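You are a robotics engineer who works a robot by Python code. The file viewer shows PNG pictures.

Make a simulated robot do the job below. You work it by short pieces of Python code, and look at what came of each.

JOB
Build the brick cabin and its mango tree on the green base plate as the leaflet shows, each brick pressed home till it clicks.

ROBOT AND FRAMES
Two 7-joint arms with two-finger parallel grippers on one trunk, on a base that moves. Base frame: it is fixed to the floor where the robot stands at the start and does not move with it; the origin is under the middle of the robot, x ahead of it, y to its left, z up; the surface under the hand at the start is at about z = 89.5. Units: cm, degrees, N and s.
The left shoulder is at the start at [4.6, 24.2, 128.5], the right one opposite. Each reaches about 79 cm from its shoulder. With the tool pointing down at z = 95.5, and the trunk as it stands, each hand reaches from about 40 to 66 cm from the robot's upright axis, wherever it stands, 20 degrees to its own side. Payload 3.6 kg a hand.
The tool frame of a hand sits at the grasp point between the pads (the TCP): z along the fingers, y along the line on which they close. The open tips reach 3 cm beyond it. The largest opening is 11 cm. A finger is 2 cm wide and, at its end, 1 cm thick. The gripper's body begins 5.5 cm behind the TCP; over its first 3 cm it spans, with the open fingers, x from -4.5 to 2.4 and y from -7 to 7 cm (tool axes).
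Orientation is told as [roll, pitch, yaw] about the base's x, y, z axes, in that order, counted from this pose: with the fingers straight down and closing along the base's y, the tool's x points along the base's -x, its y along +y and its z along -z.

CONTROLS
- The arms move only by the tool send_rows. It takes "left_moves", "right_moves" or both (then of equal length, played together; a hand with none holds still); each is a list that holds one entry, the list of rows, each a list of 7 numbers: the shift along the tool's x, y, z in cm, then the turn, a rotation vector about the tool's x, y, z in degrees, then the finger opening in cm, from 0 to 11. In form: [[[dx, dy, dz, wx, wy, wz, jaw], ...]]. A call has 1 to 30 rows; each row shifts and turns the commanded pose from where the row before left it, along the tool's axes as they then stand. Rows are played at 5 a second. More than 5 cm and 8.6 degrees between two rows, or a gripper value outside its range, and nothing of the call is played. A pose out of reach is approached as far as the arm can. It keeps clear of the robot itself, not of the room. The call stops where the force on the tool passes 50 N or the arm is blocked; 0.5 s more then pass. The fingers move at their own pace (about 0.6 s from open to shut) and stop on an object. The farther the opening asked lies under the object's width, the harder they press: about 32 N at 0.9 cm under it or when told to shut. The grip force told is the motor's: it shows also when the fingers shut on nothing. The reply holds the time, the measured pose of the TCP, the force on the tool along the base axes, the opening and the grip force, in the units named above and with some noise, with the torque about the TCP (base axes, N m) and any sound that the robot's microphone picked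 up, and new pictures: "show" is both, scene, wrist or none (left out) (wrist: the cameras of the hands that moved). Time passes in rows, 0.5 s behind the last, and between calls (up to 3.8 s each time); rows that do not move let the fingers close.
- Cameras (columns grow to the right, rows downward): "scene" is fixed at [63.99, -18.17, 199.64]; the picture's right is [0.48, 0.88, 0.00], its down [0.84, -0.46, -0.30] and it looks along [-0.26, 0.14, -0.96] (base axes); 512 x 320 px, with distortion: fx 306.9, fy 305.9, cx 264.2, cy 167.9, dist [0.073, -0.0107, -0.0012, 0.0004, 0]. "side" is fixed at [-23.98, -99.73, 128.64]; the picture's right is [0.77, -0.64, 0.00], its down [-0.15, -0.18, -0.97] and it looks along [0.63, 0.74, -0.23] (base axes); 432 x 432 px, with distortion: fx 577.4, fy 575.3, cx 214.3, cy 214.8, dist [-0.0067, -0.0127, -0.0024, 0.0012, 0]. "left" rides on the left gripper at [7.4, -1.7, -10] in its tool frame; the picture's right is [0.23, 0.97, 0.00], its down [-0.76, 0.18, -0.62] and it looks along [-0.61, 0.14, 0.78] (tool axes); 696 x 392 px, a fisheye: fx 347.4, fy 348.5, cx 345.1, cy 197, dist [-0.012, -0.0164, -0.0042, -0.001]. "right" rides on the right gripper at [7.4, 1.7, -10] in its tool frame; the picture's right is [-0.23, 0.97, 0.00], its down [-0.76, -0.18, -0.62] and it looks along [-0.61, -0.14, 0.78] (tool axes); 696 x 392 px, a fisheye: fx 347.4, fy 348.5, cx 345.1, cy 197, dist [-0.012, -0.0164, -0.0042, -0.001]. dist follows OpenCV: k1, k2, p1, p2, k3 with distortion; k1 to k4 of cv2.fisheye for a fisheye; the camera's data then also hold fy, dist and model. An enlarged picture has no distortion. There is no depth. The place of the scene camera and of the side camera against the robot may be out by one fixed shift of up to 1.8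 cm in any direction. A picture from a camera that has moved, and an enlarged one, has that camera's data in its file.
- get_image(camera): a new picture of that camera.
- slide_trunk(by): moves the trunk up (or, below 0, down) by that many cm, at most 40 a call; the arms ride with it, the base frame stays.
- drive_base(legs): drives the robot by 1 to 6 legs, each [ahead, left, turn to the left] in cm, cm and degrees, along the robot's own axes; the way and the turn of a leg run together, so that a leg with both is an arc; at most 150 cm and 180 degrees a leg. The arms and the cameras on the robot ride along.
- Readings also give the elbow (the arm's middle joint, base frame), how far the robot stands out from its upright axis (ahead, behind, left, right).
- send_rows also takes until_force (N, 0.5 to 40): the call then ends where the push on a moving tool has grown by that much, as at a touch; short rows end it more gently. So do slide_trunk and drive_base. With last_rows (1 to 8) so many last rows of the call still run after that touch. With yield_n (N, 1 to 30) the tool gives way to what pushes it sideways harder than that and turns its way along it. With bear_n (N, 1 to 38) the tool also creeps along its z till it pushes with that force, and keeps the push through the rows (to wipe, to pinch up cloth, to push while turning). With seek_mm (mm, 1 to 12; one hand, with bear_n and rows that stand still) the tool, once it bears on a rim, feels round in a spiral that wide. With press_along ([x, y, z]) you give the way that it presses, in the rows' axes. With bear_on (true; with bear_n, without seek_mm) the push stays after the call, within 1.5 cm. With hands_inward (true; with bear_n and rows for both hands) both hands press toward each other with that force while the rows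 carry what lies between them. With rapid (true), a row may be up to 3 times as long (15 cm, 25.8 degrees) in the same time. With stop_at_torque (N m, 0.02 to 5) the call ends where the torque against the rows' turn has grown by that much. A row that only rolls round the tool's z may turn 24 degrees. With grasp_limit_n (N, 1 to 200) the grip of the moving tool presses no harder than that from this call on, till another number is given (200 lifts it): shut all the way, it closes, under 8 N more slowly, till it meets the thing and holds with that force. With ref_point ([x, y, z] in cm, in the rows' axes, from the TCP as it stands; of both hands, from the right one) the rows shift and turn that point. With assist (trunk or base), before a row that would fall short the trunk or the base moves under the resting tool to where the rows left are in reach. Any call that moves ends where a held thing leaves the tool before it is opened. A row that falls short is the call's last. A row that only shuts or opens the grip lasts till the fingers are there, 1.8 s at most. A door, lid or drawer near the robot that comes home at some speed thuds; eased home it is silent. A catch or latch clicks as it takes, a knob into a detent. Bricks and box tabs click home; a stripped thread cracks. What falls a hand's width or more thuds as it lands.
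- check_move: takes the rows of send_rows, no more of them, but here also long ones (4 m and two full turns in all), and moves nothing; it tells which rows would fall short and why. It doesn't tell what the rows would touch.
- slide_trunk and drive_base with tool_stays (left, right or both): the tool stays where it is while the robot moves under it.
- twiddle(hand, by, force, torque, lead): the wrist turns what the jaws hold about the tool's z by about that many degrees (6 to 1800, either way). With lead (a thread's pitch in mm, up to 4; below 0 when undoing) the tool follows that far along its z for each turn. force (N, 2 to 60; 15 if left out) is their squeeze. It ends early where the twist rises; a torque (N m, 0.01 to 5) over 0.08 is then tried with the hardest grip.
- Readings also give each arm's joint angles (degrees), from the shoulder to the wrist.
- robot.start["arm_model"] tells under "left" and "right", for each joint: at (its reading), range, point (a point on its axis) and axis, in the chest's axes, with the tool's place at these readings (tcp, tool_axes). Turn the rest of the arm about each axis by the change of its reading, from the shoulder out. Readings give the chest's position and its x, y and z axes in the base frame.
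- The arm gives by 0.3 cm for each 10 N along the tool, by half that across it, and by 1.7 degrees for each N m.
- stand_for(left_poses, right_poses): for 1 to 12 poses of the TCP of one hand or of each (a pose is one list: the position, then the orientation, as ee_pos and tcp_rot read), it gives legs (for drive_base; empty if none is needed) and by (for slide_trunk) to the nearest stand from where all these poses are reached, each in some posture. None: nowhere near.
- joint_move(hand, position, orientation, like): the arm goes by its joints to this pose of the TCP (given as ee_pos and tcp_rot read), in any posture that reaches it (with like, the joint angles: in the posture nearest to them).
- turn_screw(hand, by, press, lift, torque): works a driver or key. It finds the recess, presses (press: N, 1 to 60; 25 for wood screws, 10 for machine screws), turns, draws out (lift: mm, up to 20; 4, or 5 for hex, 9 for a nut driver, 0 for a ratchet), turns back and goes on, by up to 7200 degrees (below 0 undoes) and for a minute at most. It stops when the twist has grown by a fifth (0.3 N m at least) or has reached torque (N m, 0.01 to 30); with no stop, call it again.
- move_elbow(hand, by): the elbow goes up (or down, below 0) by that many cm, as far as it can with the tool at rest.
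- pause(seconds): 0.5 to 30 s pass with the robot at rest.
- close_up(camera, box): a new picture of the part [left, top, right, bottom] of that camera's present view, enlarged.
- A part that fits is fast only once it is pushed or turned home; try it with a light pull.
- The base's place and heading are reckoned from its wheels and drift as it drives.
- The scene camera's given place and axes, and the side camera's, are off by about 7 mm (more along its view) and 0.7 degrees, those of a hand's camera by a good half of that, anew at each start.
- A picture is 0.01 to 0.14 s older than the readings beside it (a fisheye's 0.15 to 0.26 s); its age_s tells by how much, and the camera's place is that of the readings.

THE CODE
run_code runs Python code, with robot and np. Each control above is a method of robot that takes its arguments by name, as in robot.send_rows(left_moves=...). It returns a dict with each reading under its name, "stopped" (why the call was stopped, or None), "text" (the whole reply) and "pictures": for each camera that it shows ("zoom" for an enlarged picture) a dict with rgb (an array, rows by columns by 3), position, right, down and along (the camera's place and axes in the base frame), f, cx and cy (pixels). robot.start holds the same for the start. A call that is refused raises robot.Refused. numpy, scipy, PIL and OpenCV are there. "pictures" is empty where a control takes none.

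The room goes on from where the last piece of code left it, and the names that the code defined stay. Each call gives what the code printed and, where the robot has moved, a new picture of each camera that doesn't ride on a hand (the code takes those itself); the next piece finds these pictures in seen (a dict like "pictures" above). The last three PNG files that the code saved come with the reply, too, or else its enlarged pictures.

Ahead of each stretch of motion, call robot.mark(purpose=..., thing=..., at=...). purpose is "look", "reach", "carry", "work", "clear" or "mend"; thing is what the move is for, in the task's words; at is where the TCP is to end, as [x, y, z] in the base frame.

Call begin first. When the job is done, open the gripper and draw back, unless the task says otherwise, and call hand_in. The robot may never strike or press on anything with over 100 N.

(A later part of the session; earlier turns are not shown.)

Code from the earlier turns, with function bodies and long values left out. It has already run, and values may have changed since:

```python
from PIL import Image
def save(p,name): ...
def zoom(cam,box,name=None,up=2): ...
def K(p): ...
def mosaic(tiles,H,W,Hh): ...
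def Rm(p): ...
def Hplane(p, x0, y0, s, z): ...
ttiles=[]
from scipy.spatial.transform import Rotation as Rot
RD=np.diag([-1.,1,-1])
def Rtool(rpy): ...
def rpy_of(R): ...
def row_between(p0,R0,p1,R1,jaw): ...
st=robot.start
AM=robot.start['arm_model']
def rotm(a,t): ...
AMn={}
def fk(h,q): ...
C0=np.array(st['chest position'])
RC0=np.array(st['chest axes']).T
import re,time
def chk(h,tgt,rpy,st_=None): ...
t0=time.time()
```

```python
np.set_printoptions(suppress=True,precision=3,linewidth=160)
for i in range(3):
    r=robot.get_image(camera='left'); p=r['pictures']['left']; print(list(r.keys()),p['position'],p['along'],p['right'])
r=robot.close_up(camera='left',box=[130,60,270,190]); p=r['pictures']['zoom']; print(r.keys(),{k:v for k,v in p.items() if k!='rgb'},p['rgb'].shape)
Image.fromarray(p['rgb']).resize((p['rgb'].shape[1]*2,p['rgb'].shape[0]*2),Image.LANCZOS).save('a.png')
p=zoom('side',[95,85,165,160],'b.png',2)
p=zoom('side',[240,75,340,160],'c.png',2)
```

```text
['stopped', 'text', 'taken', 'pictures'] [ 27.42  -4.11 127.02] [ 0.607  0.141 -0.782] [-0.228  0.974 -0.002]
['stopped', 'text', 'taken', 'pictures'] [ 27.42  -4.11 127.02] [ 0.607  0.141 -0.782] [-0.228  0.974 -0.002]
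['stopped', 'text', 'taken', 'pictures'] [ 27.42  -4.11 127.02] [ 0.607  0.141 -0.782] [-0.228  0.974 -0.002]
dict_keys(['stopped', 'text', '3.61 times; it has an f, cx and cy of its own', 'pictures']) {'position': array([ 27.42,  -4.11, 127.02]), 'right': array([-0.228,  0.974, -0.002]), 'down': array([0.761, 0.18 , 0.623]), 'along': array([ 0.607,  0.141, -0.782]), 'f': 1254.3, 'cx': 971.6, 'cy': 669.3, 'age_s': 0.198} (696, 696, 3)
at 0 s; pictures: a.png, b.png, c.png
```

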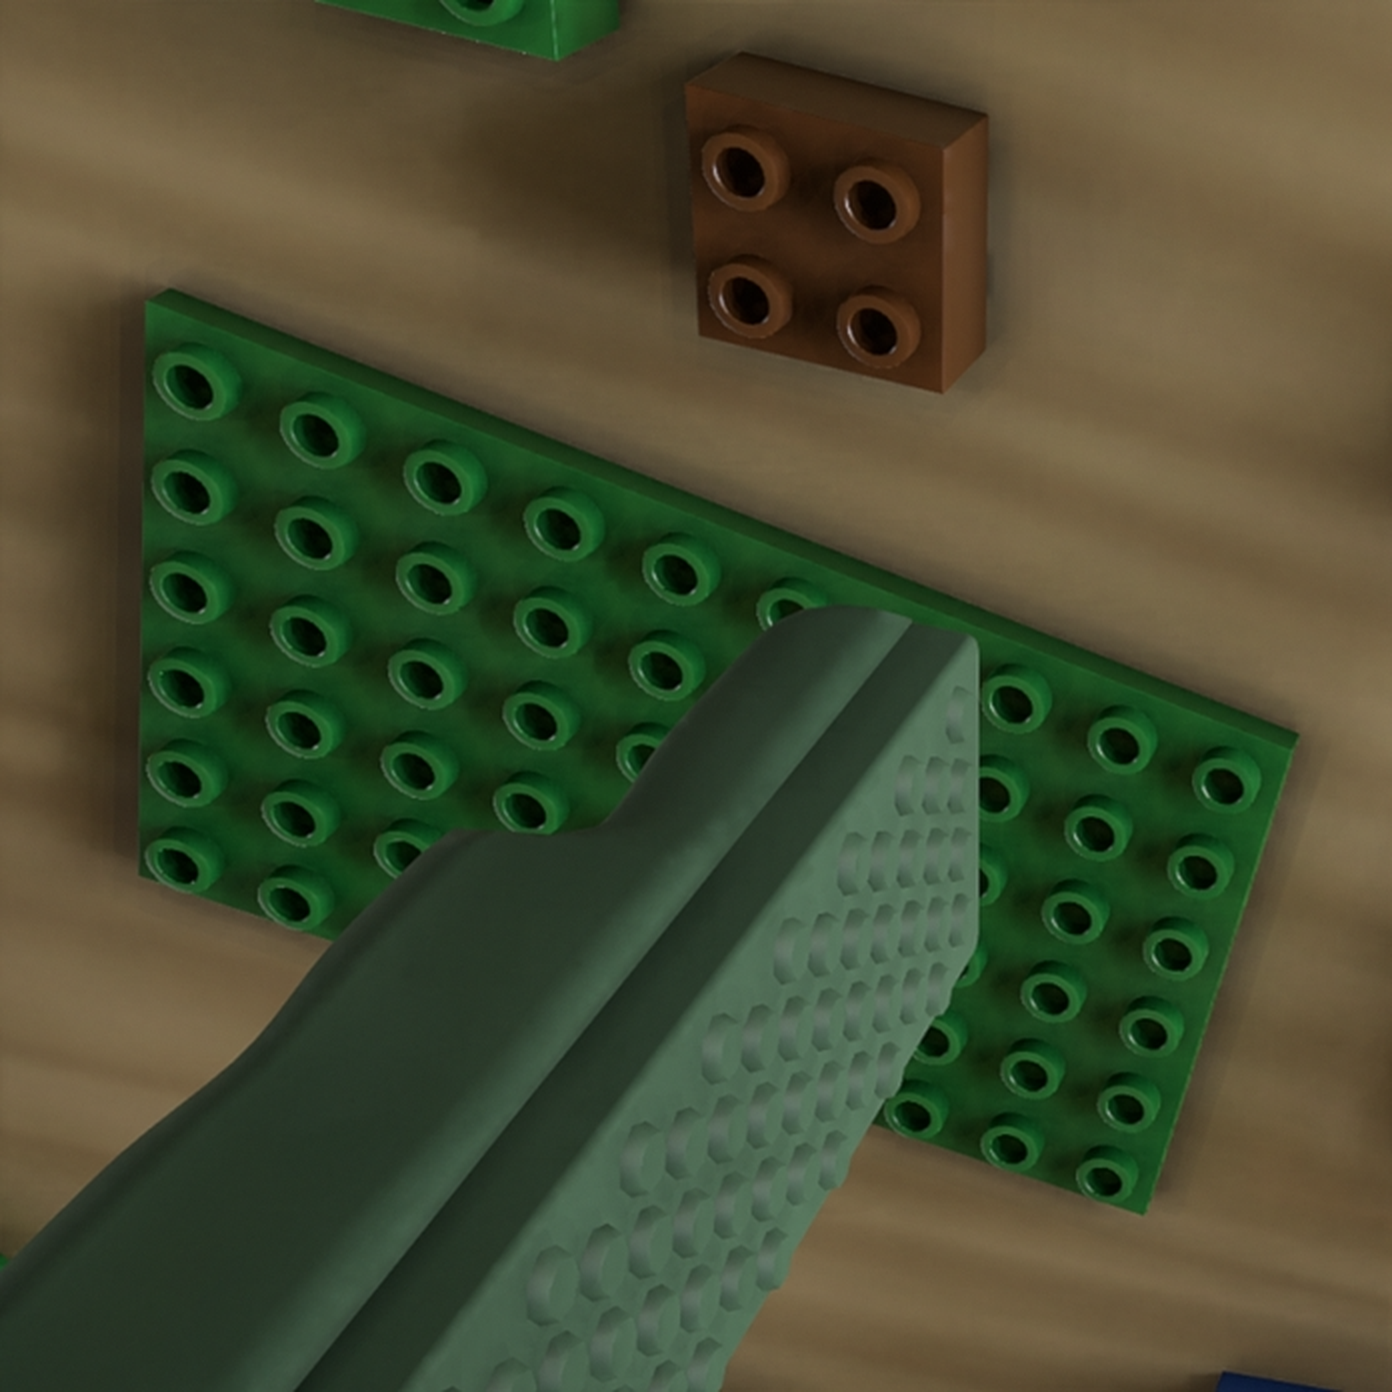

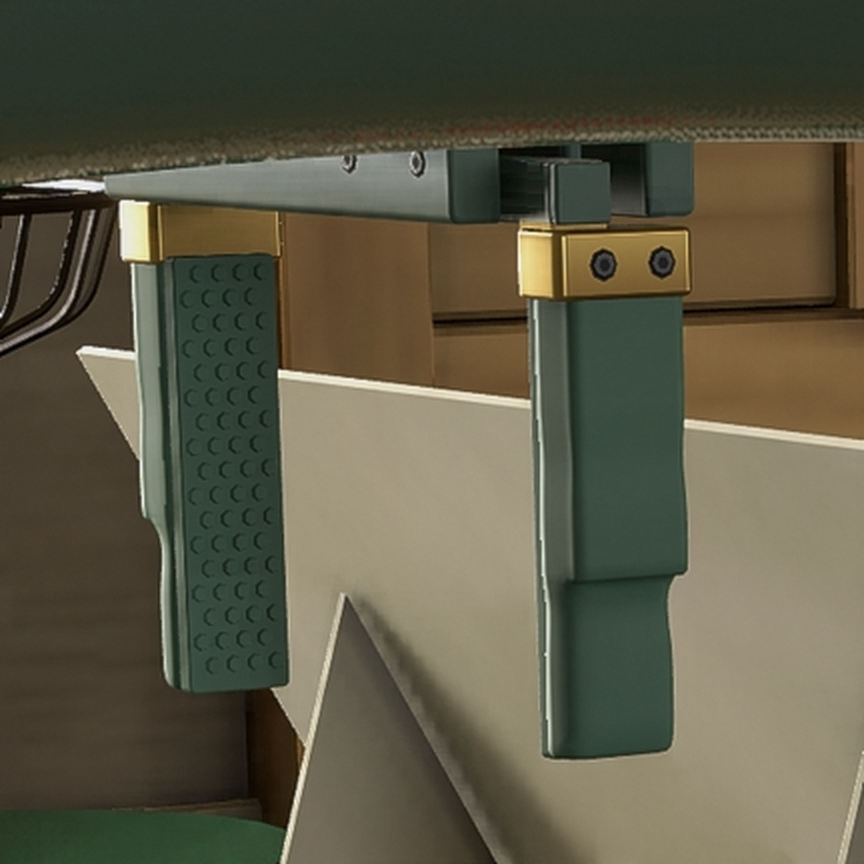

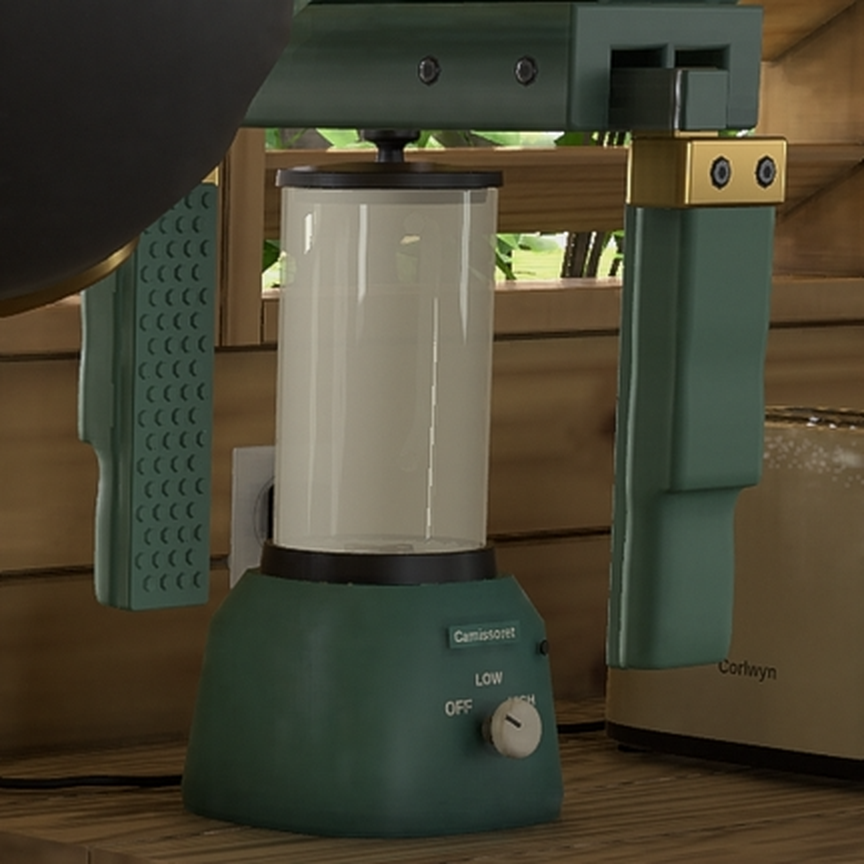

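```python
lib=r'''
import numpy as np, cv2
from PIL import Image
from scipy.spatial.transform import Rotation as Rot
from scipy.ndimage import map_coordinates, gaussian_filter
G=dict(P=1.6,gap=0.01,hs=0.42,ro=0.47,ri=0.28,HB=1.92,HP=0.64,lip=0.4)
def Rz(d):
    c,s=np.cos(np.radians(d)),np.sin(np.radians(d)); return np.array([[c,-s,0],[s,c,0],[0,0,1.]])
def T_(R=None,t=None):
    T=np.eye(4)
    if R is not None: T[:3,:3]=R
    if t is not None: T[:3,3]=t
    return T
def inv(T):
    return T_(T[:3,:3].T,-T[:3,:3].T@T[:3,3])
def dT(v): return T_(Rot.from_rotvec(np.radians(v[3:6])).as_matrix(),v[:3])
def vT(T): return np.r_[T[:3,3],Rot.from_matrix(T[:3,:3]).as_rotvec(degrees=True)]
def ap(T,X): return X@T[:3,:3].T+T[:3,3]
def orth(R):
    u,_,v=np.linalg.svd(R); return u@v
def camT(p): return T_(orth(np.array([p['right'],p['down'],p['along']],float).T),np.array(p['position'],float))
def yaw_of(T): return np.degrees(np.arctan2(T[1,0],T[0,0]))
# shape: (nx,ny,kind)  kind b brick, p plate, s slope (falls toward +y)
def height(sh): return G['HP'] if sh[2]=='p' else G['HB']
def studs(sh):
    nx,ny,k=sh; P=G['P']
    return np.array([[(i-(nx-1)/2)*P,(j-(ny-1)/2)*P] for i in range(nx) for j in range(ny) if k!='s' or j==0])
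def body(sh):
    nx,ny,k=sh; a=nx*G['P']/2-G['gap']; b=ny*G['P']/2-G['gap']; h=height(sh)
    prof=[(-b,0),(b,0),(b,h),(-b,h)] if k!='s' else [(-b,0),(b,0),(b,G['lip']),(0,h),(-b,h)]
    E=[];pl=[([1,0,0],a),([-1,0,0],a)]
    for i,(y,z) in enumerate(prof):
        y2,z2=prof[(i+1)%len(prof)]
        E+=[([-a,y,z],[a,y,z]),([a,y,z],[a,y2,z2]),([-a,y,z],[-a,y2,z2])]
        n=np.array([0,z2-z,-(y2-y)]); n=n/np.linalg.norm(n); pl.append((n,n@[0,y,z]))
    return np.array(E,float),np.array([p[0] for p in pl],float),np.array([p[1] for p in pl])
def samples(sh,step=0.2,nc=16):
    E,_,_=body(sh); X=[];D=[];kd=[]
    for a,b in E:
        L=np.linalg.norm(b-a); n=max(2,int(L/step)); t=np.linspace(0.12/L,1-0.12/L,n)
        X.append(a+t[:,None]*(b-a)); D.append(np.tile((b-a)/L,(n,1))); kd.append(np.full(n,3 if max(a[2],b[2])<1e-6 else 0))
    th=np.arange(nc)*2*np.pi/nc; z=height(sh)+G['hs']
    for s in studs(sh):
        for r,k in ((G['ro'],1),(G['ri'],2)):
            X.append(np.c_[s[0]+r*np.cos(th),s[1]+r*np.sin(th),np.full(nc,z)]); D.append(np.c_[-np.sin(th),np.cos(th),np.zeros(nc)]); kd.append(np.full(nc,k))
    return np.vstack(X),np.vstack(D),np.concatenate(kd)
def hit_convex(O,X,N,d,eps):
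    # does the segment O->X (stopping eps short) pass through the convex body?
    V=X-O; L=np.linalg.norm(V,axis=1); V=V/L[:,None]
    den=V@N.T; num=d-N@O
    with np.errstate(divide='ignore',invalid='ignore'): t=num/den
    tin=np.where(den<0,t,-1e9).max(1); tout=np.where(den>0,t,1e9).min(1)
    return (tin<tout-1e-6)&(tin<L-eps)&(tout>0)
def hit_studs(O,X,S,z0,z1,r,eps):
    V=X-O; L=np.linalg.norm(V,axis=1); V=V/L[:,None]
    ta=(z0-O[2])/V[:,2]; tb=(z1-O[2])/V[:,2]; t0=np.minimum(ta,tb); t1=np.minimum(np.maximum(ta,tb),L-eps)
    vv=(V[:,:2]**2).sum(1)+1e-12; tc=(V[:,:2]@(S-O[:2]).T)/vv[:,None]
    tc=np.clip(tc,t0[:,None],t1[:,None]); dx=O[0]+V[:,0:1]*tc-S[:,0]; dy=O[1]+V[:,1:2]*tc-S[:,1]
    return (t1>t0)&((dx*dx+dy*dy)<r*r).any(1)
BN=np.array([[1,0,0],[-1,0,0],[0,1,0],[0,-1,0],[0,0,1],[0,0,-1.]])
def boxd(lo,hi): return np.array([hi[0],-lo[0],hi[1],-lo[1],hi[2],-lo[2]],float)
def hand_boxes(Tt,gap,m=0.12,arm=True):
    B=[]
    for s in (1,-1):
        for z0,z1,th in ((0.4,3+m,1.0),(-5.5,0.4,1.5)):
            y=sorted([s*(gap/2-m),s*(gap/2+th+m)]); B.append((Tt,boxd([-1-m,y[0],z0],[1+m,y[1],z1])))
    B.append((Tt,boxd([-4.5,-7,-8.5],[2.5,7,-5.4])))
    return B
def visible(O,X,parts,boxes=()):
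    ok=np.ones(len(X),bool)
    for sh,T in parts:
        Ti=inv(T); o=ap(Ti,O); x=ap(Ti,X)
        rad=0.8*np.hypot(sh[0],sh[1])+2.6
        V=x-o; V/=np.linalg.norm(V,axis=1)[:,None]; near=(np.linalg.norm(np.cross(V,-o),axis=1)<rad)&ok
        if not near.any(): continue
        xi=x[near]; _,N,d=body(sh)
        h=hit_convex(o,xi,N,d-0.002,0.06)|hit_studs(o,xi,studs(sh),height(sh),height(sh)+G['hs']-0.002,G['ro']+0.03,0.08)
        ok[np.where(near)[0][h]]=False
    for T,d in boxes:
        Ti=inv(T); ok&=~hit_convex(ap(Ti,O),ap(Ti,X),BN,d,0.0)
    return ok
def proj(p,Tc,X):
    x=(X-Tc[:3,3])@Tc[:3,:3]
    return np.c_[p['f']*x[:,0]/x[:,2]+p['cx'],p['f']*x[:,1]/x[:,2]+p['cy']],x[:,2]
def prep(p,sig):
    c=p.setdefault('_c',{})
    if sig not in c: c[sig]=cv2.GaussianBlur(np.log(np.asarray(p['rgb']).astype(np.float32)+20),(0,0),sig)
    return c[sig]
def measure(p,Tc,X,D,win,thr=0.012):
    # win: search half width in cm at the object
    u,z=proj(p,Tc,X); h,w=p['rgb'].shape[:2]
    ins=(z>1)&(u[:,0]>6)&(u[:,0]<w-7)&(u[:,1]>6)&(u[:,1]<h-7)
    idx=np.where(ins)[0]
    if len(idx)==0: return idx,np.zeros((0,2)),np.zeros((0,2)),np.zeros(0)
    u=u[idx]; t=proj(p,Tc,X[idx]+0.01*D[idx])[0]-u; t/=np.linalg.norm(t,axis=1)[:,None]+1e-12; n=np.c_[-t[:,1],t[:,0]]
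    ppc=p['f']/np.median(z[idx]); Wp=max(2.0,win*ppc); sig=0.7 if Wp<8 else (1.0 if Wp<16 else 2.0)
    I=prep(p,sig); ds=0.5 if Wp<16 else 1.0
    s=np.arange(-np.ceil(Wp)-2*ds,np.ceil(Wp)+2.1*ds,ds); prof=0
    for o in (-1.2,0,1.2):
        q=(u+o*t)[:,None,:]+s[None,:,None]*n[:,None,:]
        prof=prof+np.stack([map_coordinates(I[...,c],[q[...,1],q[...,0]],order=1,mode='nearest') for c in range(3)],-1)/3
    g=np.linalg.norm(prof[:,2:]-prof[:,:-2],axis=-1)/(2*ds)/1.73; s=s[1:-1]
    pk=np.zeros_like(g,bool); pk[:,1:-1]=(g[:,1:-1]>g[:,:-2])&(g[:,1:-1]>=g[:,2:])
    sc=np.where(pk,g*np.exp(-0.5*(s/(0.7*Wp))**2),0); k=sc.argmax(1); r=np.arange(len(k)); good=sc[r,k]>0
    k=np.clip(k,1,len(s)-2); a,b,c=g[r,k-1],g[r,k],g[r,k+1]
    off=s[k]+ds*0.5*(a-c)/np.minimum(a-2*b+c,-1e-9); good&=b*sig>thr*0.7
    wt=np.minimum(1,b*sig/0.05)
    return idx[good],(u+off[:,None]*n)[good],n[good],wt[good]
def overlay(p,Tc,X,name=None,up=2,col=(255,255,0),gain=0.7,img=None):
    if img is None:
        img=(255*(np.asarray(p['rgb'])/255.)**gain).astype(np.uint8); img=cv2.resize(img,None,fx=up,fy=up,interpolation=cv2.INTER_CUBIC)
    if len(X):
        u,z=proj(p,Tc,X)
        for a in ((u+0.5)*up-0.5)[(z>0)&(np.abs(u)<5000).all(1)]: cv2.circle(img,(int(round(a[0]*16)),int(round(a[1]*16))),18,col,-1,cv2.LINE_AA,4)
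    if name: Image.fromarray(img).save(name)
    return img
def gn(fun,x0,sig,iters=4,c=1.0,steps=None):
    # fun -> (residuals in px, weights); prior x~N(x0,sig)
    x=x0.copy()
    for it in range(iters):
        r,w=fun(x); J=np.empty((len(r),len(x)))
        for i in range(len(x)):
            y=x.copy(); y[i]+=1e-3; J[:,i]=(fun(y)[0]-r)/1e-3
        for sub in range(4):
            rr=r if sub==0 else r+J@dx
            W=w/(1+(rr/c)**2)**1.5
            A=J.T@(J*W[:,None])+np.diag(1/sig**2); dx=-np.linalg.solve(A,J.T@(W*r)+(x-x0)/sig**2)
        x=x+dx
    return x,np.linalg.inv(A),fun(x)[0]
'''
open('lib.py','w').write(lib); exec(lib)
SC=ttiles[0]; Tsc=camT(SC)
def m2w(u,v,z):
    X=np.array([85-v/25,20-u/25,91.5]); O=Tsc[:3,3]; return O+(X-O)*(z-O[2])/(91.5-O[2])
Z0=91.7   # tray floor in the scene camera's uncorrected frame (from the stud pitch)
def mk(sh,pts,dirpair,slope_to=None):
    z=Z0+height(sh)+G['hs']; W_=np.array([m2w(*q,z) for q in pts]); c=W_.mean(0)
    d=W_[dirpair[1]]-W_[dirpair[0]]; yaw=np.degrees(np.arctan2(d[1],d[0]))
    if slope_to is not None:
        if Rz(yaw)[:2,1]@np.array(slope_to)<0: yaw+=180
        c=c+0.8*Rz(yaw)[:,1]
    return [sh,T_(Rz(yaw),[c[0],c[1],Z0])]
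PARTS=dict(
 base=mk((10,6,'p'),[(807,768),(1165,836),(769,968),(1127,1035)],(0,1)),
 whiteF=mk((2,2,'b'),[(401,19),(441,15),(397,-22),(437,-26)],(0,1)),
 redF=mk((4,2,'s'),[(328,174),(423,253)],(0,1),(1,-1)),
 gslA=mk((2,2,'s'),[(876,336),(869,377)],(0,1),(0,1)),
 blueA=mk((2,2,'b'),[(1117,346),(1158,347),(1116,387),(1157,388)],(0,1)),
 yellow=mk((2,2,'b'),[(554,467),(595,466),(555,508),(596,507)],(0,1)),
 whiteN=mk((2,2,'b'),[(716,468),(754,453),(731,506),(769,491)],(0,1)),
 blueB=mk((2,2,'b'),[(966,496),(1007,498),(963,537),(1004,539)],(0,1)),
 gplate=mk((4,4,'p'),[(1083,456),(1205,465),(1073,577),(1194,586)],(0,1)),
 gslB=mk((2,2,'s'),[(1300,566),(1328,596)],(0,1),(1,-1)),
 orange=mk((2,2,'p'),[(345,573),(384,564),(353,612),(393,604)],(0,1)),
 blue4A=mk((4,2,'b'),[(610,593),(734,593),(610,634),(734,634)],(0,1)),
 wplate=mk((4,4,'p'),[(262,718),(383,729),(251,839),(372,849)],(0,1)),
 redN=mk((4,2,'s'),[(592,821),(568,942)],(0,1),(0,-1)),
 brownA=mk((2,2,'b'),[(1401,841),(1371,869),(1430,871),(1400,899)],(0,1)),
 green4A=mk((4,2,'b'),[(296,934),(395,1007),(272,967),(371,1041)],(0,1)),
 brownB=mk((2,2,'b'),[(605,1111),(569,1131),(626,1146),(590,1167)],(0,1)),
 brownC=mk((2,2,'b'),[(886,1130),(927,1130),(886,1171),(927,1171)],(0,1)),
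 rplate=mk((4,2,'p'),[(274,1173),(395,1193),(267,1213),(388,1233)],(0,1)),
 green4B=mk((4,2,'b'),[(1005,1209),(1128,1209),(1005,1250),(1128,1250)],(0,1)),
 blue4B=mk((4,2,'b'),[(1229,1213),(1351,1198),(1233,1253),(1355,1239)],(0,1)))
ttiles.append(zoom('scene',[325,265,385,310]))
def allpts(Tc,names=None,boxes=(),parts=None):
    parts=parts or PARTS; out=[]
    for n in (names or parts):
        sh,T=parts[n]; X,D,k=samples(sh); Xw=ap(T,X); out.append(Xw[visible(Tc[:3,3],Xw,parts.values(),boxes)])
    return np.vstack(out)
X=allpts(Tsc)
pz=zoom('scene',[215,195,300,250]); overlay(pz,Tsc,X,'a.png',3)
for n,(sh,T) in PARTS.items(): print(n,T[:3,3].round(2),round(yaw_of(T),1))
```

```text
base [ 49.11 -18.67  91.7 ] -100.8
whiteF [84.64  2.74 91.7 ] -84.3
redF [76.78  3.92 91.7 ] -129.7
gslA [ 70.72 -14.19  91.7 ] -9.7
blueA [ 70.17 -25.31  91.7 ] -91.4
yellow [65.48 -3.36 91.7 ] -88.6
whiteN [65.78 -9.9  91.7 ] -68.5
blueB [ 64.29 -19.37  91.7 ] -92.8
gplate [ 64.16 -25.46  91.7 ] -94.2
gslB [ 62.36 -32.81  91.7 ] -137.0
orange [61.5   4.98 91.7 ] -77.0
blue4A [60.54 -7.15 91.7 ] -90.0
wplate [53.77  7.02 91.7 ] -95.2
redN [49.92 -4.34 91.7 ] 168.8
brownA [ 50.52 -35.6   91.7 ] 133.0
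green4A [45.94  6.08 91.7 ] -126.4
brownB [40.03 -4.24 91.7 ] 119.1
brownC [ 39.57 -16.3   91.7 ] -90.0
rplate [37.2   6.47 91.7 ] -99.4
green4B [ 36.48 -22.55  91.7 ] -90.0
blue4B [ 36.63 -31.36  91.7 ] -83.0
at 0 s; pictures: a.png
```

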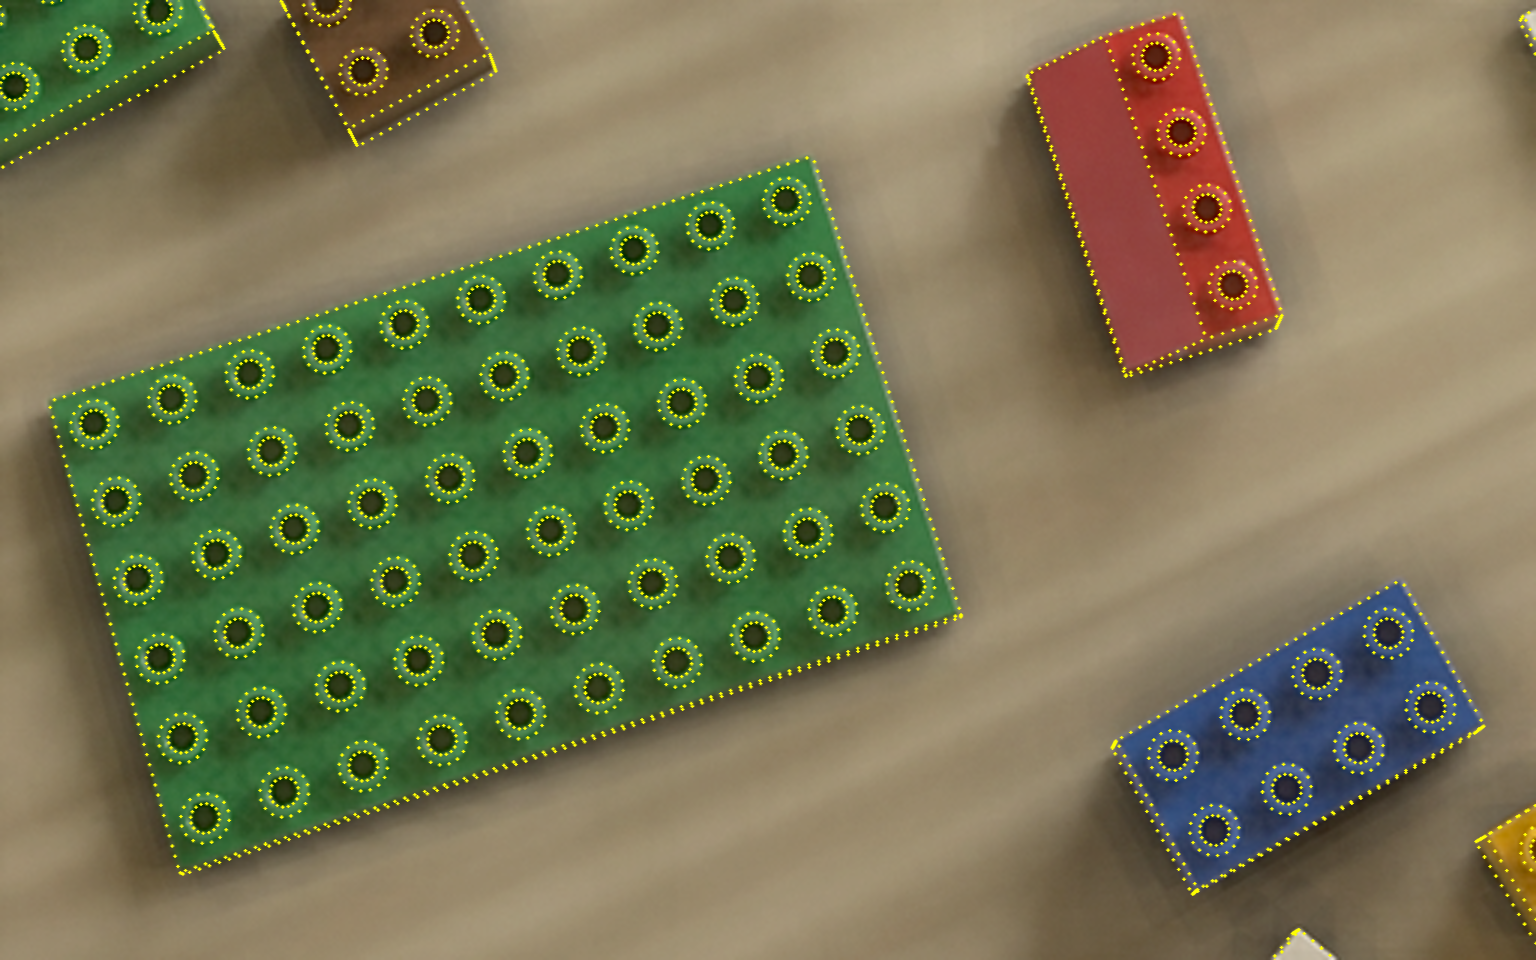

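```python
from scipy.optimize import minimize
COL=dict(base='g',gslA='g',gslB='g',gplate='g',green4A='g',green4B='g',redF='r',redN='r',rplate='r',blueA='b',blueB='b',blue4A='b',blue4B='b')
def cmap(p):
    I=np.asarray(p['rgb']).astype(np.float32)+4; r,g,b=I[...,0],I[...,1],I[...,2]
    return dict(g=((g>1.5*r)&(g>1.35*b)).astype(np.float32),r=((r>2.6*g)&(r>2.6*b)).astype(np.float32),b=((b>1.4*r)&(b>1.2*g)).astype(np.float32))
def vol(sh):
    a=sh[0]*.8;b=sh[1]*.8;h=height(sh)
    g=np.array([[x,y,z] for x in np.arange(-a+.1,a,.5) for y in np.arange(-b+.1,b,.5) for z in (0.05,h*.5,h)])
    if sh[2]=='s': g=g[g[:,2]<=h-np.maximum(0,g[:,1])*.95+1e-6]
    return g
def coarse(views,Tc,boxes=()):
    pts={}
    for n,c in COL.items():
        sh,T=PARTS[n]; X=ap(T,vol(sh)); X=X[visible(Tc[:3,3],X,[],boxes)]; pts.setdefault(c,[]).append(X)
    pts={c:np.vstack(v) for c,v in pts.items()}; x=np.zeros(6); cen=T_(None,[55,-12,92])
    cm=[cmap(p) for p in views]
    for sg in (0.8,0.4,0.2):
        M=[{c:cv2.GaussianBlur(m[c],(0,0),sg*p['f']/np.linalg.norm(Tc[:3,3]-cen[:3,3])) for c in m} for m,p in zip(cm,views)]
        def f(x):
            T=cen@dT(x)@inv(cen)@Tc; s=0
            for p,m in zip(views,M):
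                for c in pts:
                    u,_=proj(p,T,pts[c]); s+=map_coordinates(m[c],[u[:,1],u[:,0]],order=1).mean()
            return -s+0.002*(x**2).sum()
        x=minimize(f,x,method='Powell',options=dict(xtol=1e-2,ftol=1e-4)).x
    print(x); return cen@dT(x)@inv(cen)@Tc
VS=[zoom('side',[x0,y0,x0+80,y0+80]) for x0,y0 in ((95,215),(150,205),(205,200),(260,200),(165,245),(220,240),(280,230))]
VSw=[zoom('side',[90,170,360,330])]
VL=[zoom('left',[x0,y0,x0+110,y0+110]) for x0,y0 in ((70,0),(160,0),(270,30),(360,30),(120,70),(200,90),(270,110),(340,110),(170,160),(260,160),(330,160),(65,90))]
VLw=[zoom('left',[100,0,460,270])]
VR=[zoom('right',[x0,y0,x0+110,y0+110]) for x0,y0 in ((370,0),(450,0),(510,10),(565,10),(365,80),(400,130),(540,110),(565,80))]
VRw=[zoom('right',[370,0,640,240])]
TT0={}
for h in AM:
    p,R,_,_=fk(h,st[h+'_joint angles']); TT0[h]=T_(orth(RC0@R),RC0@p+C0)
Tside=coarse(VSw,camT(VSw[0])); TL=coarse(VLw,camT(VLw[0]),hand_boxes(TT0['left'],11)); TR=coarse(VRw,camT(VRw[0]),hand_boxes(TT0['right'],11))
overlay(VSw[0],Tside,allpts(Tside),'a.png',3);overlay(VLw[0],TL,allpts(TL,boxes=hand_boxes(TT0['left'],11)),'b.png',2);overlay(VRw[0],TR,allpts(TR,boxes=hand_boxes(TT0['right'],11)),'c.png',2)
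```

```text
[-1.414 -0.404  0.018 -0.105  0.262  0.484]
[-0.433  0.254  1.364 -0.244  0.718  0.313]
[-0.434  0.095  1.174 -0.16   0.935  0.492]
at 0 s; pictures: a.png, b.png, c.png
```

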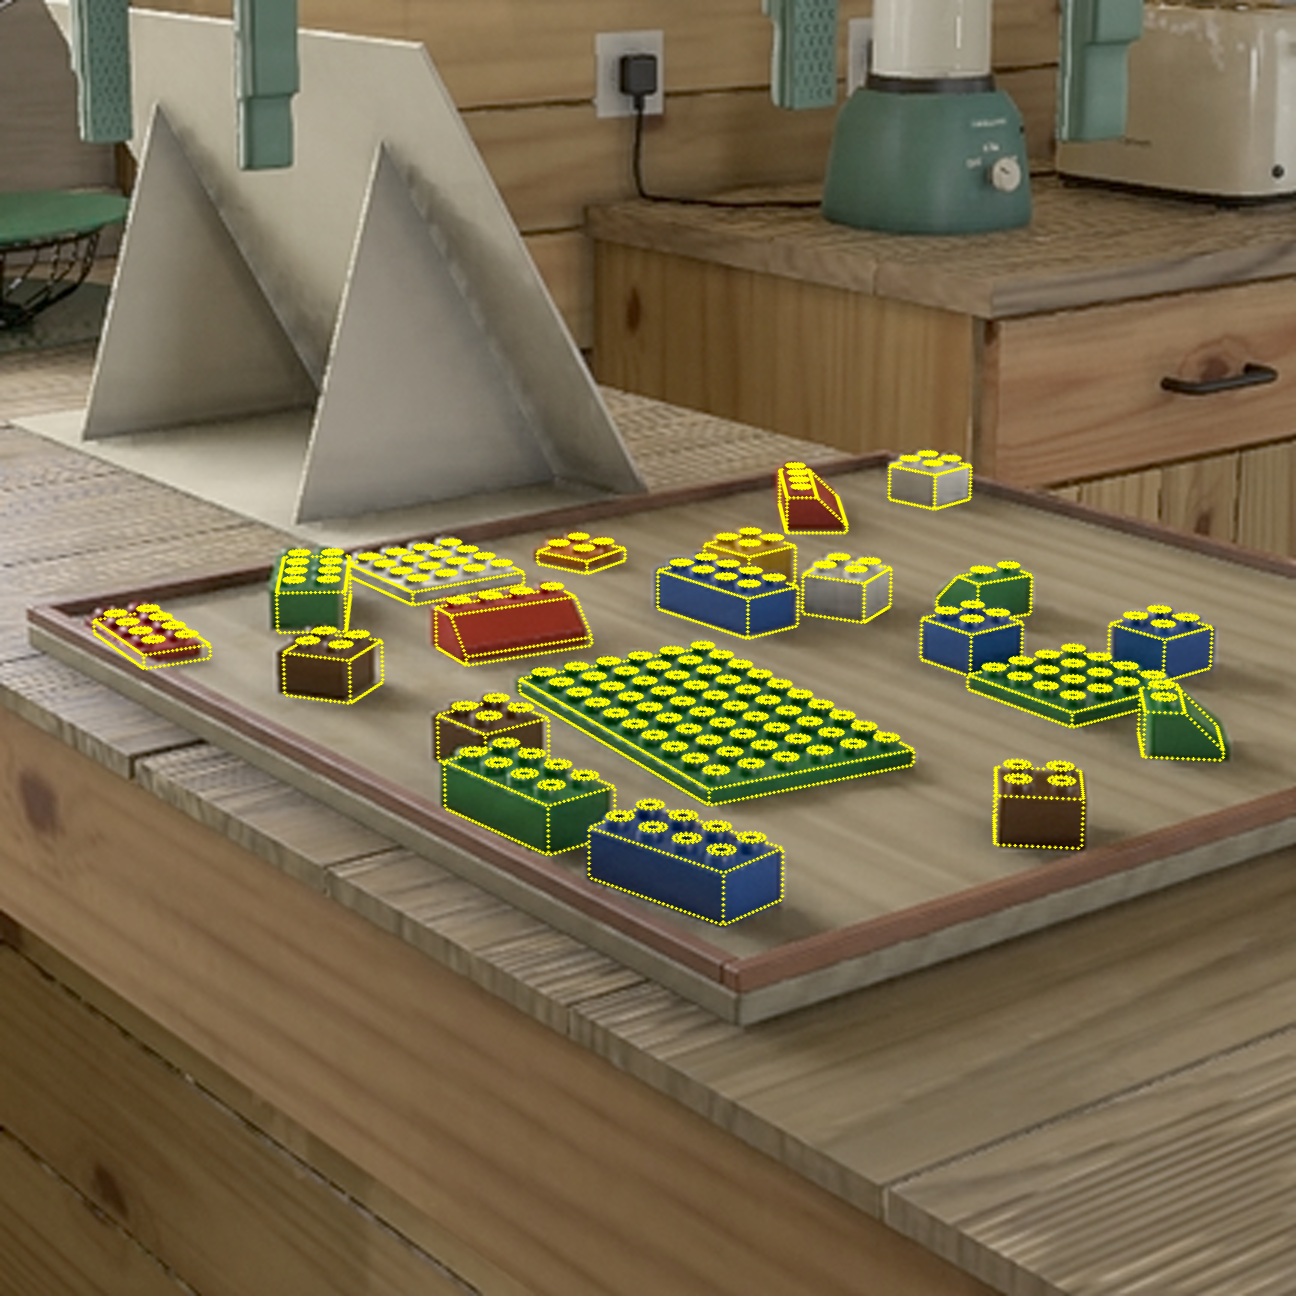

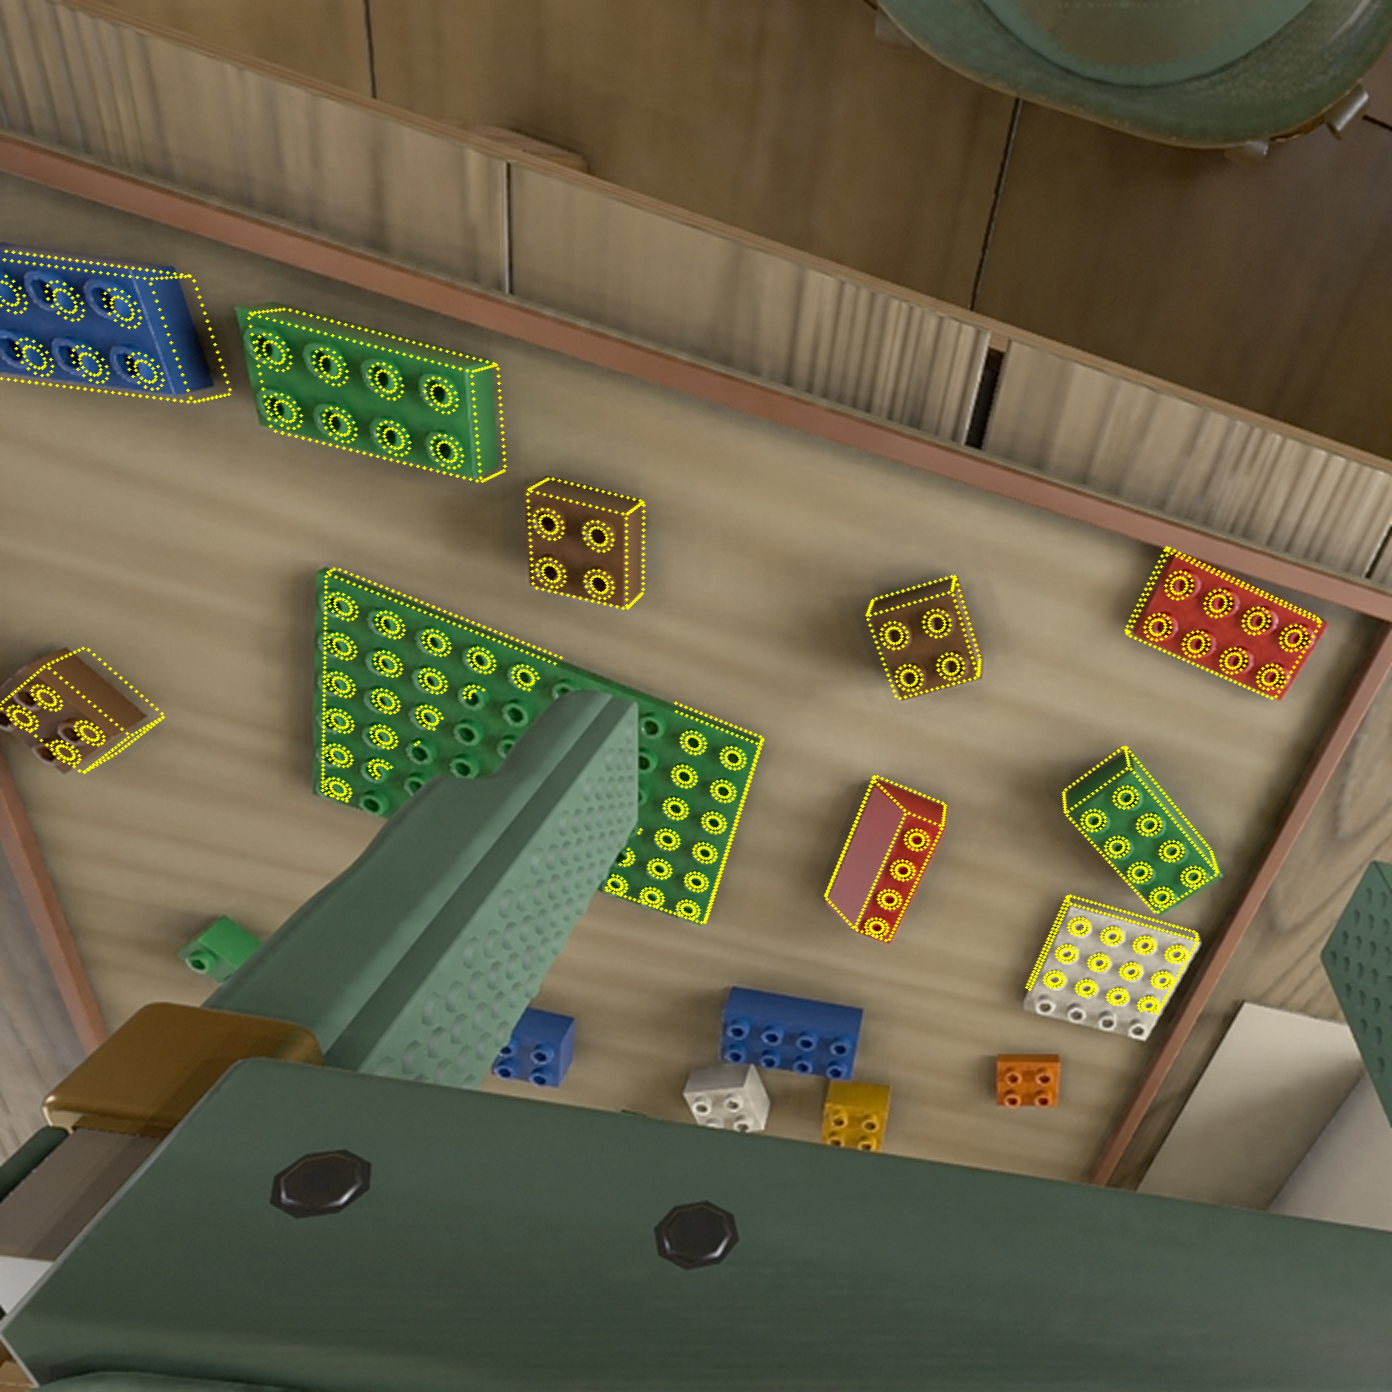

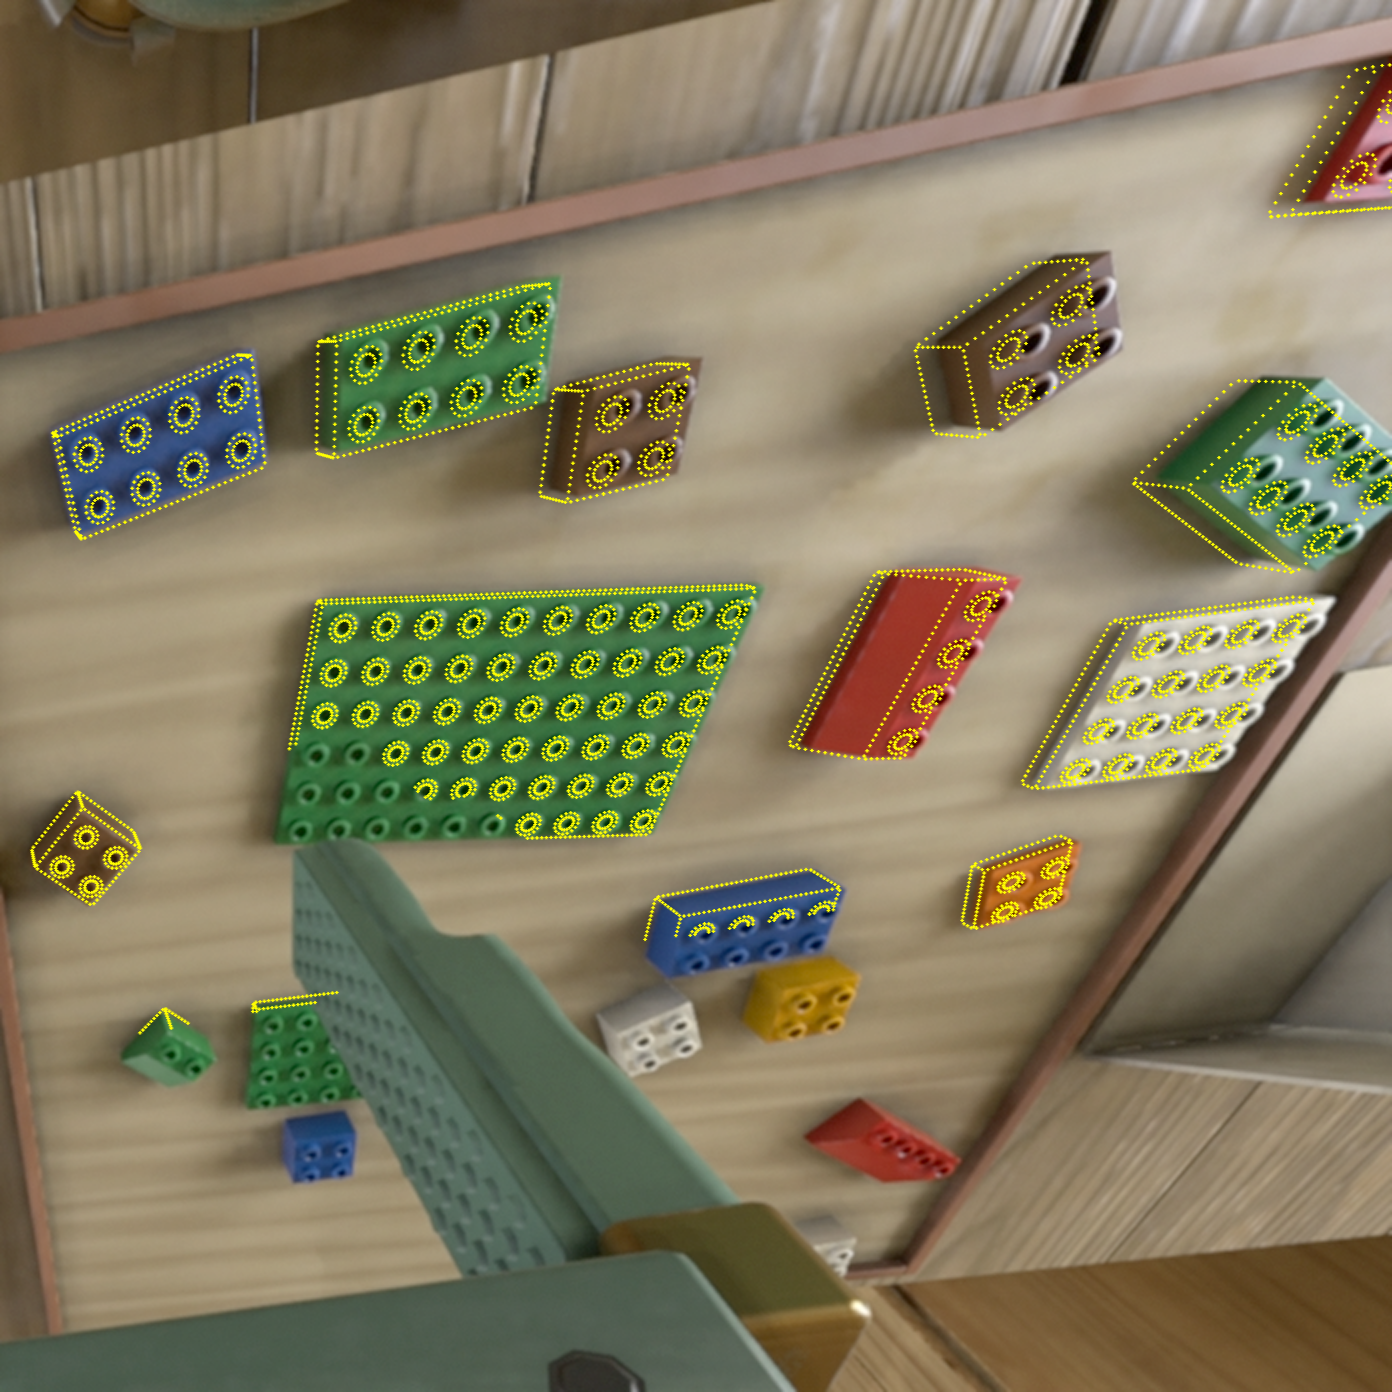

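```python
def hand_boxes(Tt,gap,m=0.12):
    B=[]
    for s in (1,-1):
        for z0,z1,th in ((0.4,3+m,1.0),(-5.5,0.4,1.5)):
            y=sorted([s*(gap/2-m),s*(gap/2+th+m)]); B.append((Tt,boxd([-1-m,y[0],z0],[1+m,y[1],z1])))
    B.append((Tt,boxd([-4.5,-7,-8.5],[1.6,7,-5.4])))
    return B
def fitcam(views,Tc,names,boxes=(),wins=(0.4,0.3,0.2,0.12),kinds=(0,1,2,3),parts=None,verbose=False):
    parts=parts or PARTS
    for win in wins:
        Xs=[];Ds=[]
        for n in names:
            sh,T=parts[n]; X,D,k=samples(sh); s=np.isin(k,kinds); Xs.append(ap(T,X[s])); Ds.append(D[s]@T[:3,:3].T)
        X=np.vstack(Xs);D=np.vstack(Ds); v=visible(Tc[:3,3],X,parts.values(),boxes); X=X[v];D=D[v]
        M=[(p,)+measure(p,Tc,X,D,win) for p in views]; cen=T_(None,X.mean(0)); dist=np.linalg.norm(Tc[:3,3]-X.mean(0))
        def fun(x):
            T=cen@dT(x)@inv(cen)@Tc
            return np.concatenate([((proj(p,T,X[i])[0]-m)*n).sum(1)*dist/p['f']/0.02 for p,i,m,n,w in M]),np.concatenate([m[4] for m in M])
        x,C,r=gn(fun,np.zeros(6),np.full(6,1.0),iters=2,c=win/0.02/3); Tc=cen@dT(x)@inv(cen)@Tc
        if verbose: print(win,x,len(r),np.median(np.abs(r))*0.02)
    return Tc
names=list(PARTS)
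HB={h:hand_boxes(TT0[h],11) for h in TT0}
TL=fitcam(VLw,TL,names,HB['left'],(0.8,0.8,0.6,0.6,0.4,0.4),kinds=(0,3),verbose=True)
TR=fitcam(VRw,TR,names,HB['right'],(0.8,0.8,0.6,0.6,0.4,0.4),kinds=(0,3),verbose=True)
Tside=fitcam(VS,Tside,names,(),(0.4,0.4,0.3,0.2),kinds=(0,3),verbose=True)
overlay(VLw[0],TL,allpts(TL,boxes=HB['left']),'b.png',2);overlay(VRw[0],TR,allpts(TR,boxes=HB['right']),'c.png',2)
print(vT(inv(camT(VLw[0]))@TL),vT(inv(camT(VRw[0]))@TR))
```

```text
0.8 [ 0.221 -0.066 -0.561  0.557 -0.111  0.26 ] 1730 0.06229967511071359
0.8 [ 0.009 -0.007 -0.033  0.041 -0.026  0.014] 1811 0.055194144499121765
0.6 [-0.003 -0.004 -0.01   0.018 -0.069  0.006] 1829 0.049646363100817326
0.6 [ 0.001 -0.     0.    -0.003 -0.012 -0.003] 1873 0.04952325901163843
0.4 [-0.002 -0.003 -0.002  0.009  0.024 -0.004] 1882 0.04314618785776811
0.4 [-0.     0.    -0.001 -0.001  0.028 -0.002] 1861 0.042684228925164915
0.8 [ 0.189  0.13  -0.449 -0.206 -0.006 -0.008] 2062 0.19326443127812248
0.8 [ 0.055  0.04  -0.237 -0.101 -1.008  0.005] 2079 0.10607992083723482
0.6 [ 0.006 -0.012 -0.019  0.087  0.035  0.038] 2437 0.08874396870391997
0.6 [-0.    -0.002 -0.001  0.008  0.005  0.007] 2404 0.08883957665273133
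0.4 [ 0.002  0.004 -0.004  0.008 -0.031  0.001] 2402 0.08126629116893884
0.4 [ 0.     0.    -0.001  0.002 -0.004  0.   ] 2403 0.0811993699702784
0.4 [ 1.027  1.035 -0.462 -0.115 -0.136 -0.12 ] 4588 0.0339834671265019
0.4 [ 0.062  0.063 -0.027 -0.    -0.001 -0.007] 4553 0.03355008342512778
0.3 [-0.023 -0.024  0.011 -0.011  0.001  0.001] 4550 0.02957166300342605
0.2 [-0.025 -0.025  0.014 -0.006 -0.004 -0.   ] 4551 0.027264861946626206
[-0.311  0.661 -0.852  0.448  0.752 -0.154] [ 0.293  0.391 -0.591 -0.155  0.064 -0.627]
at 0 s; pictures: b.png, c.png
```

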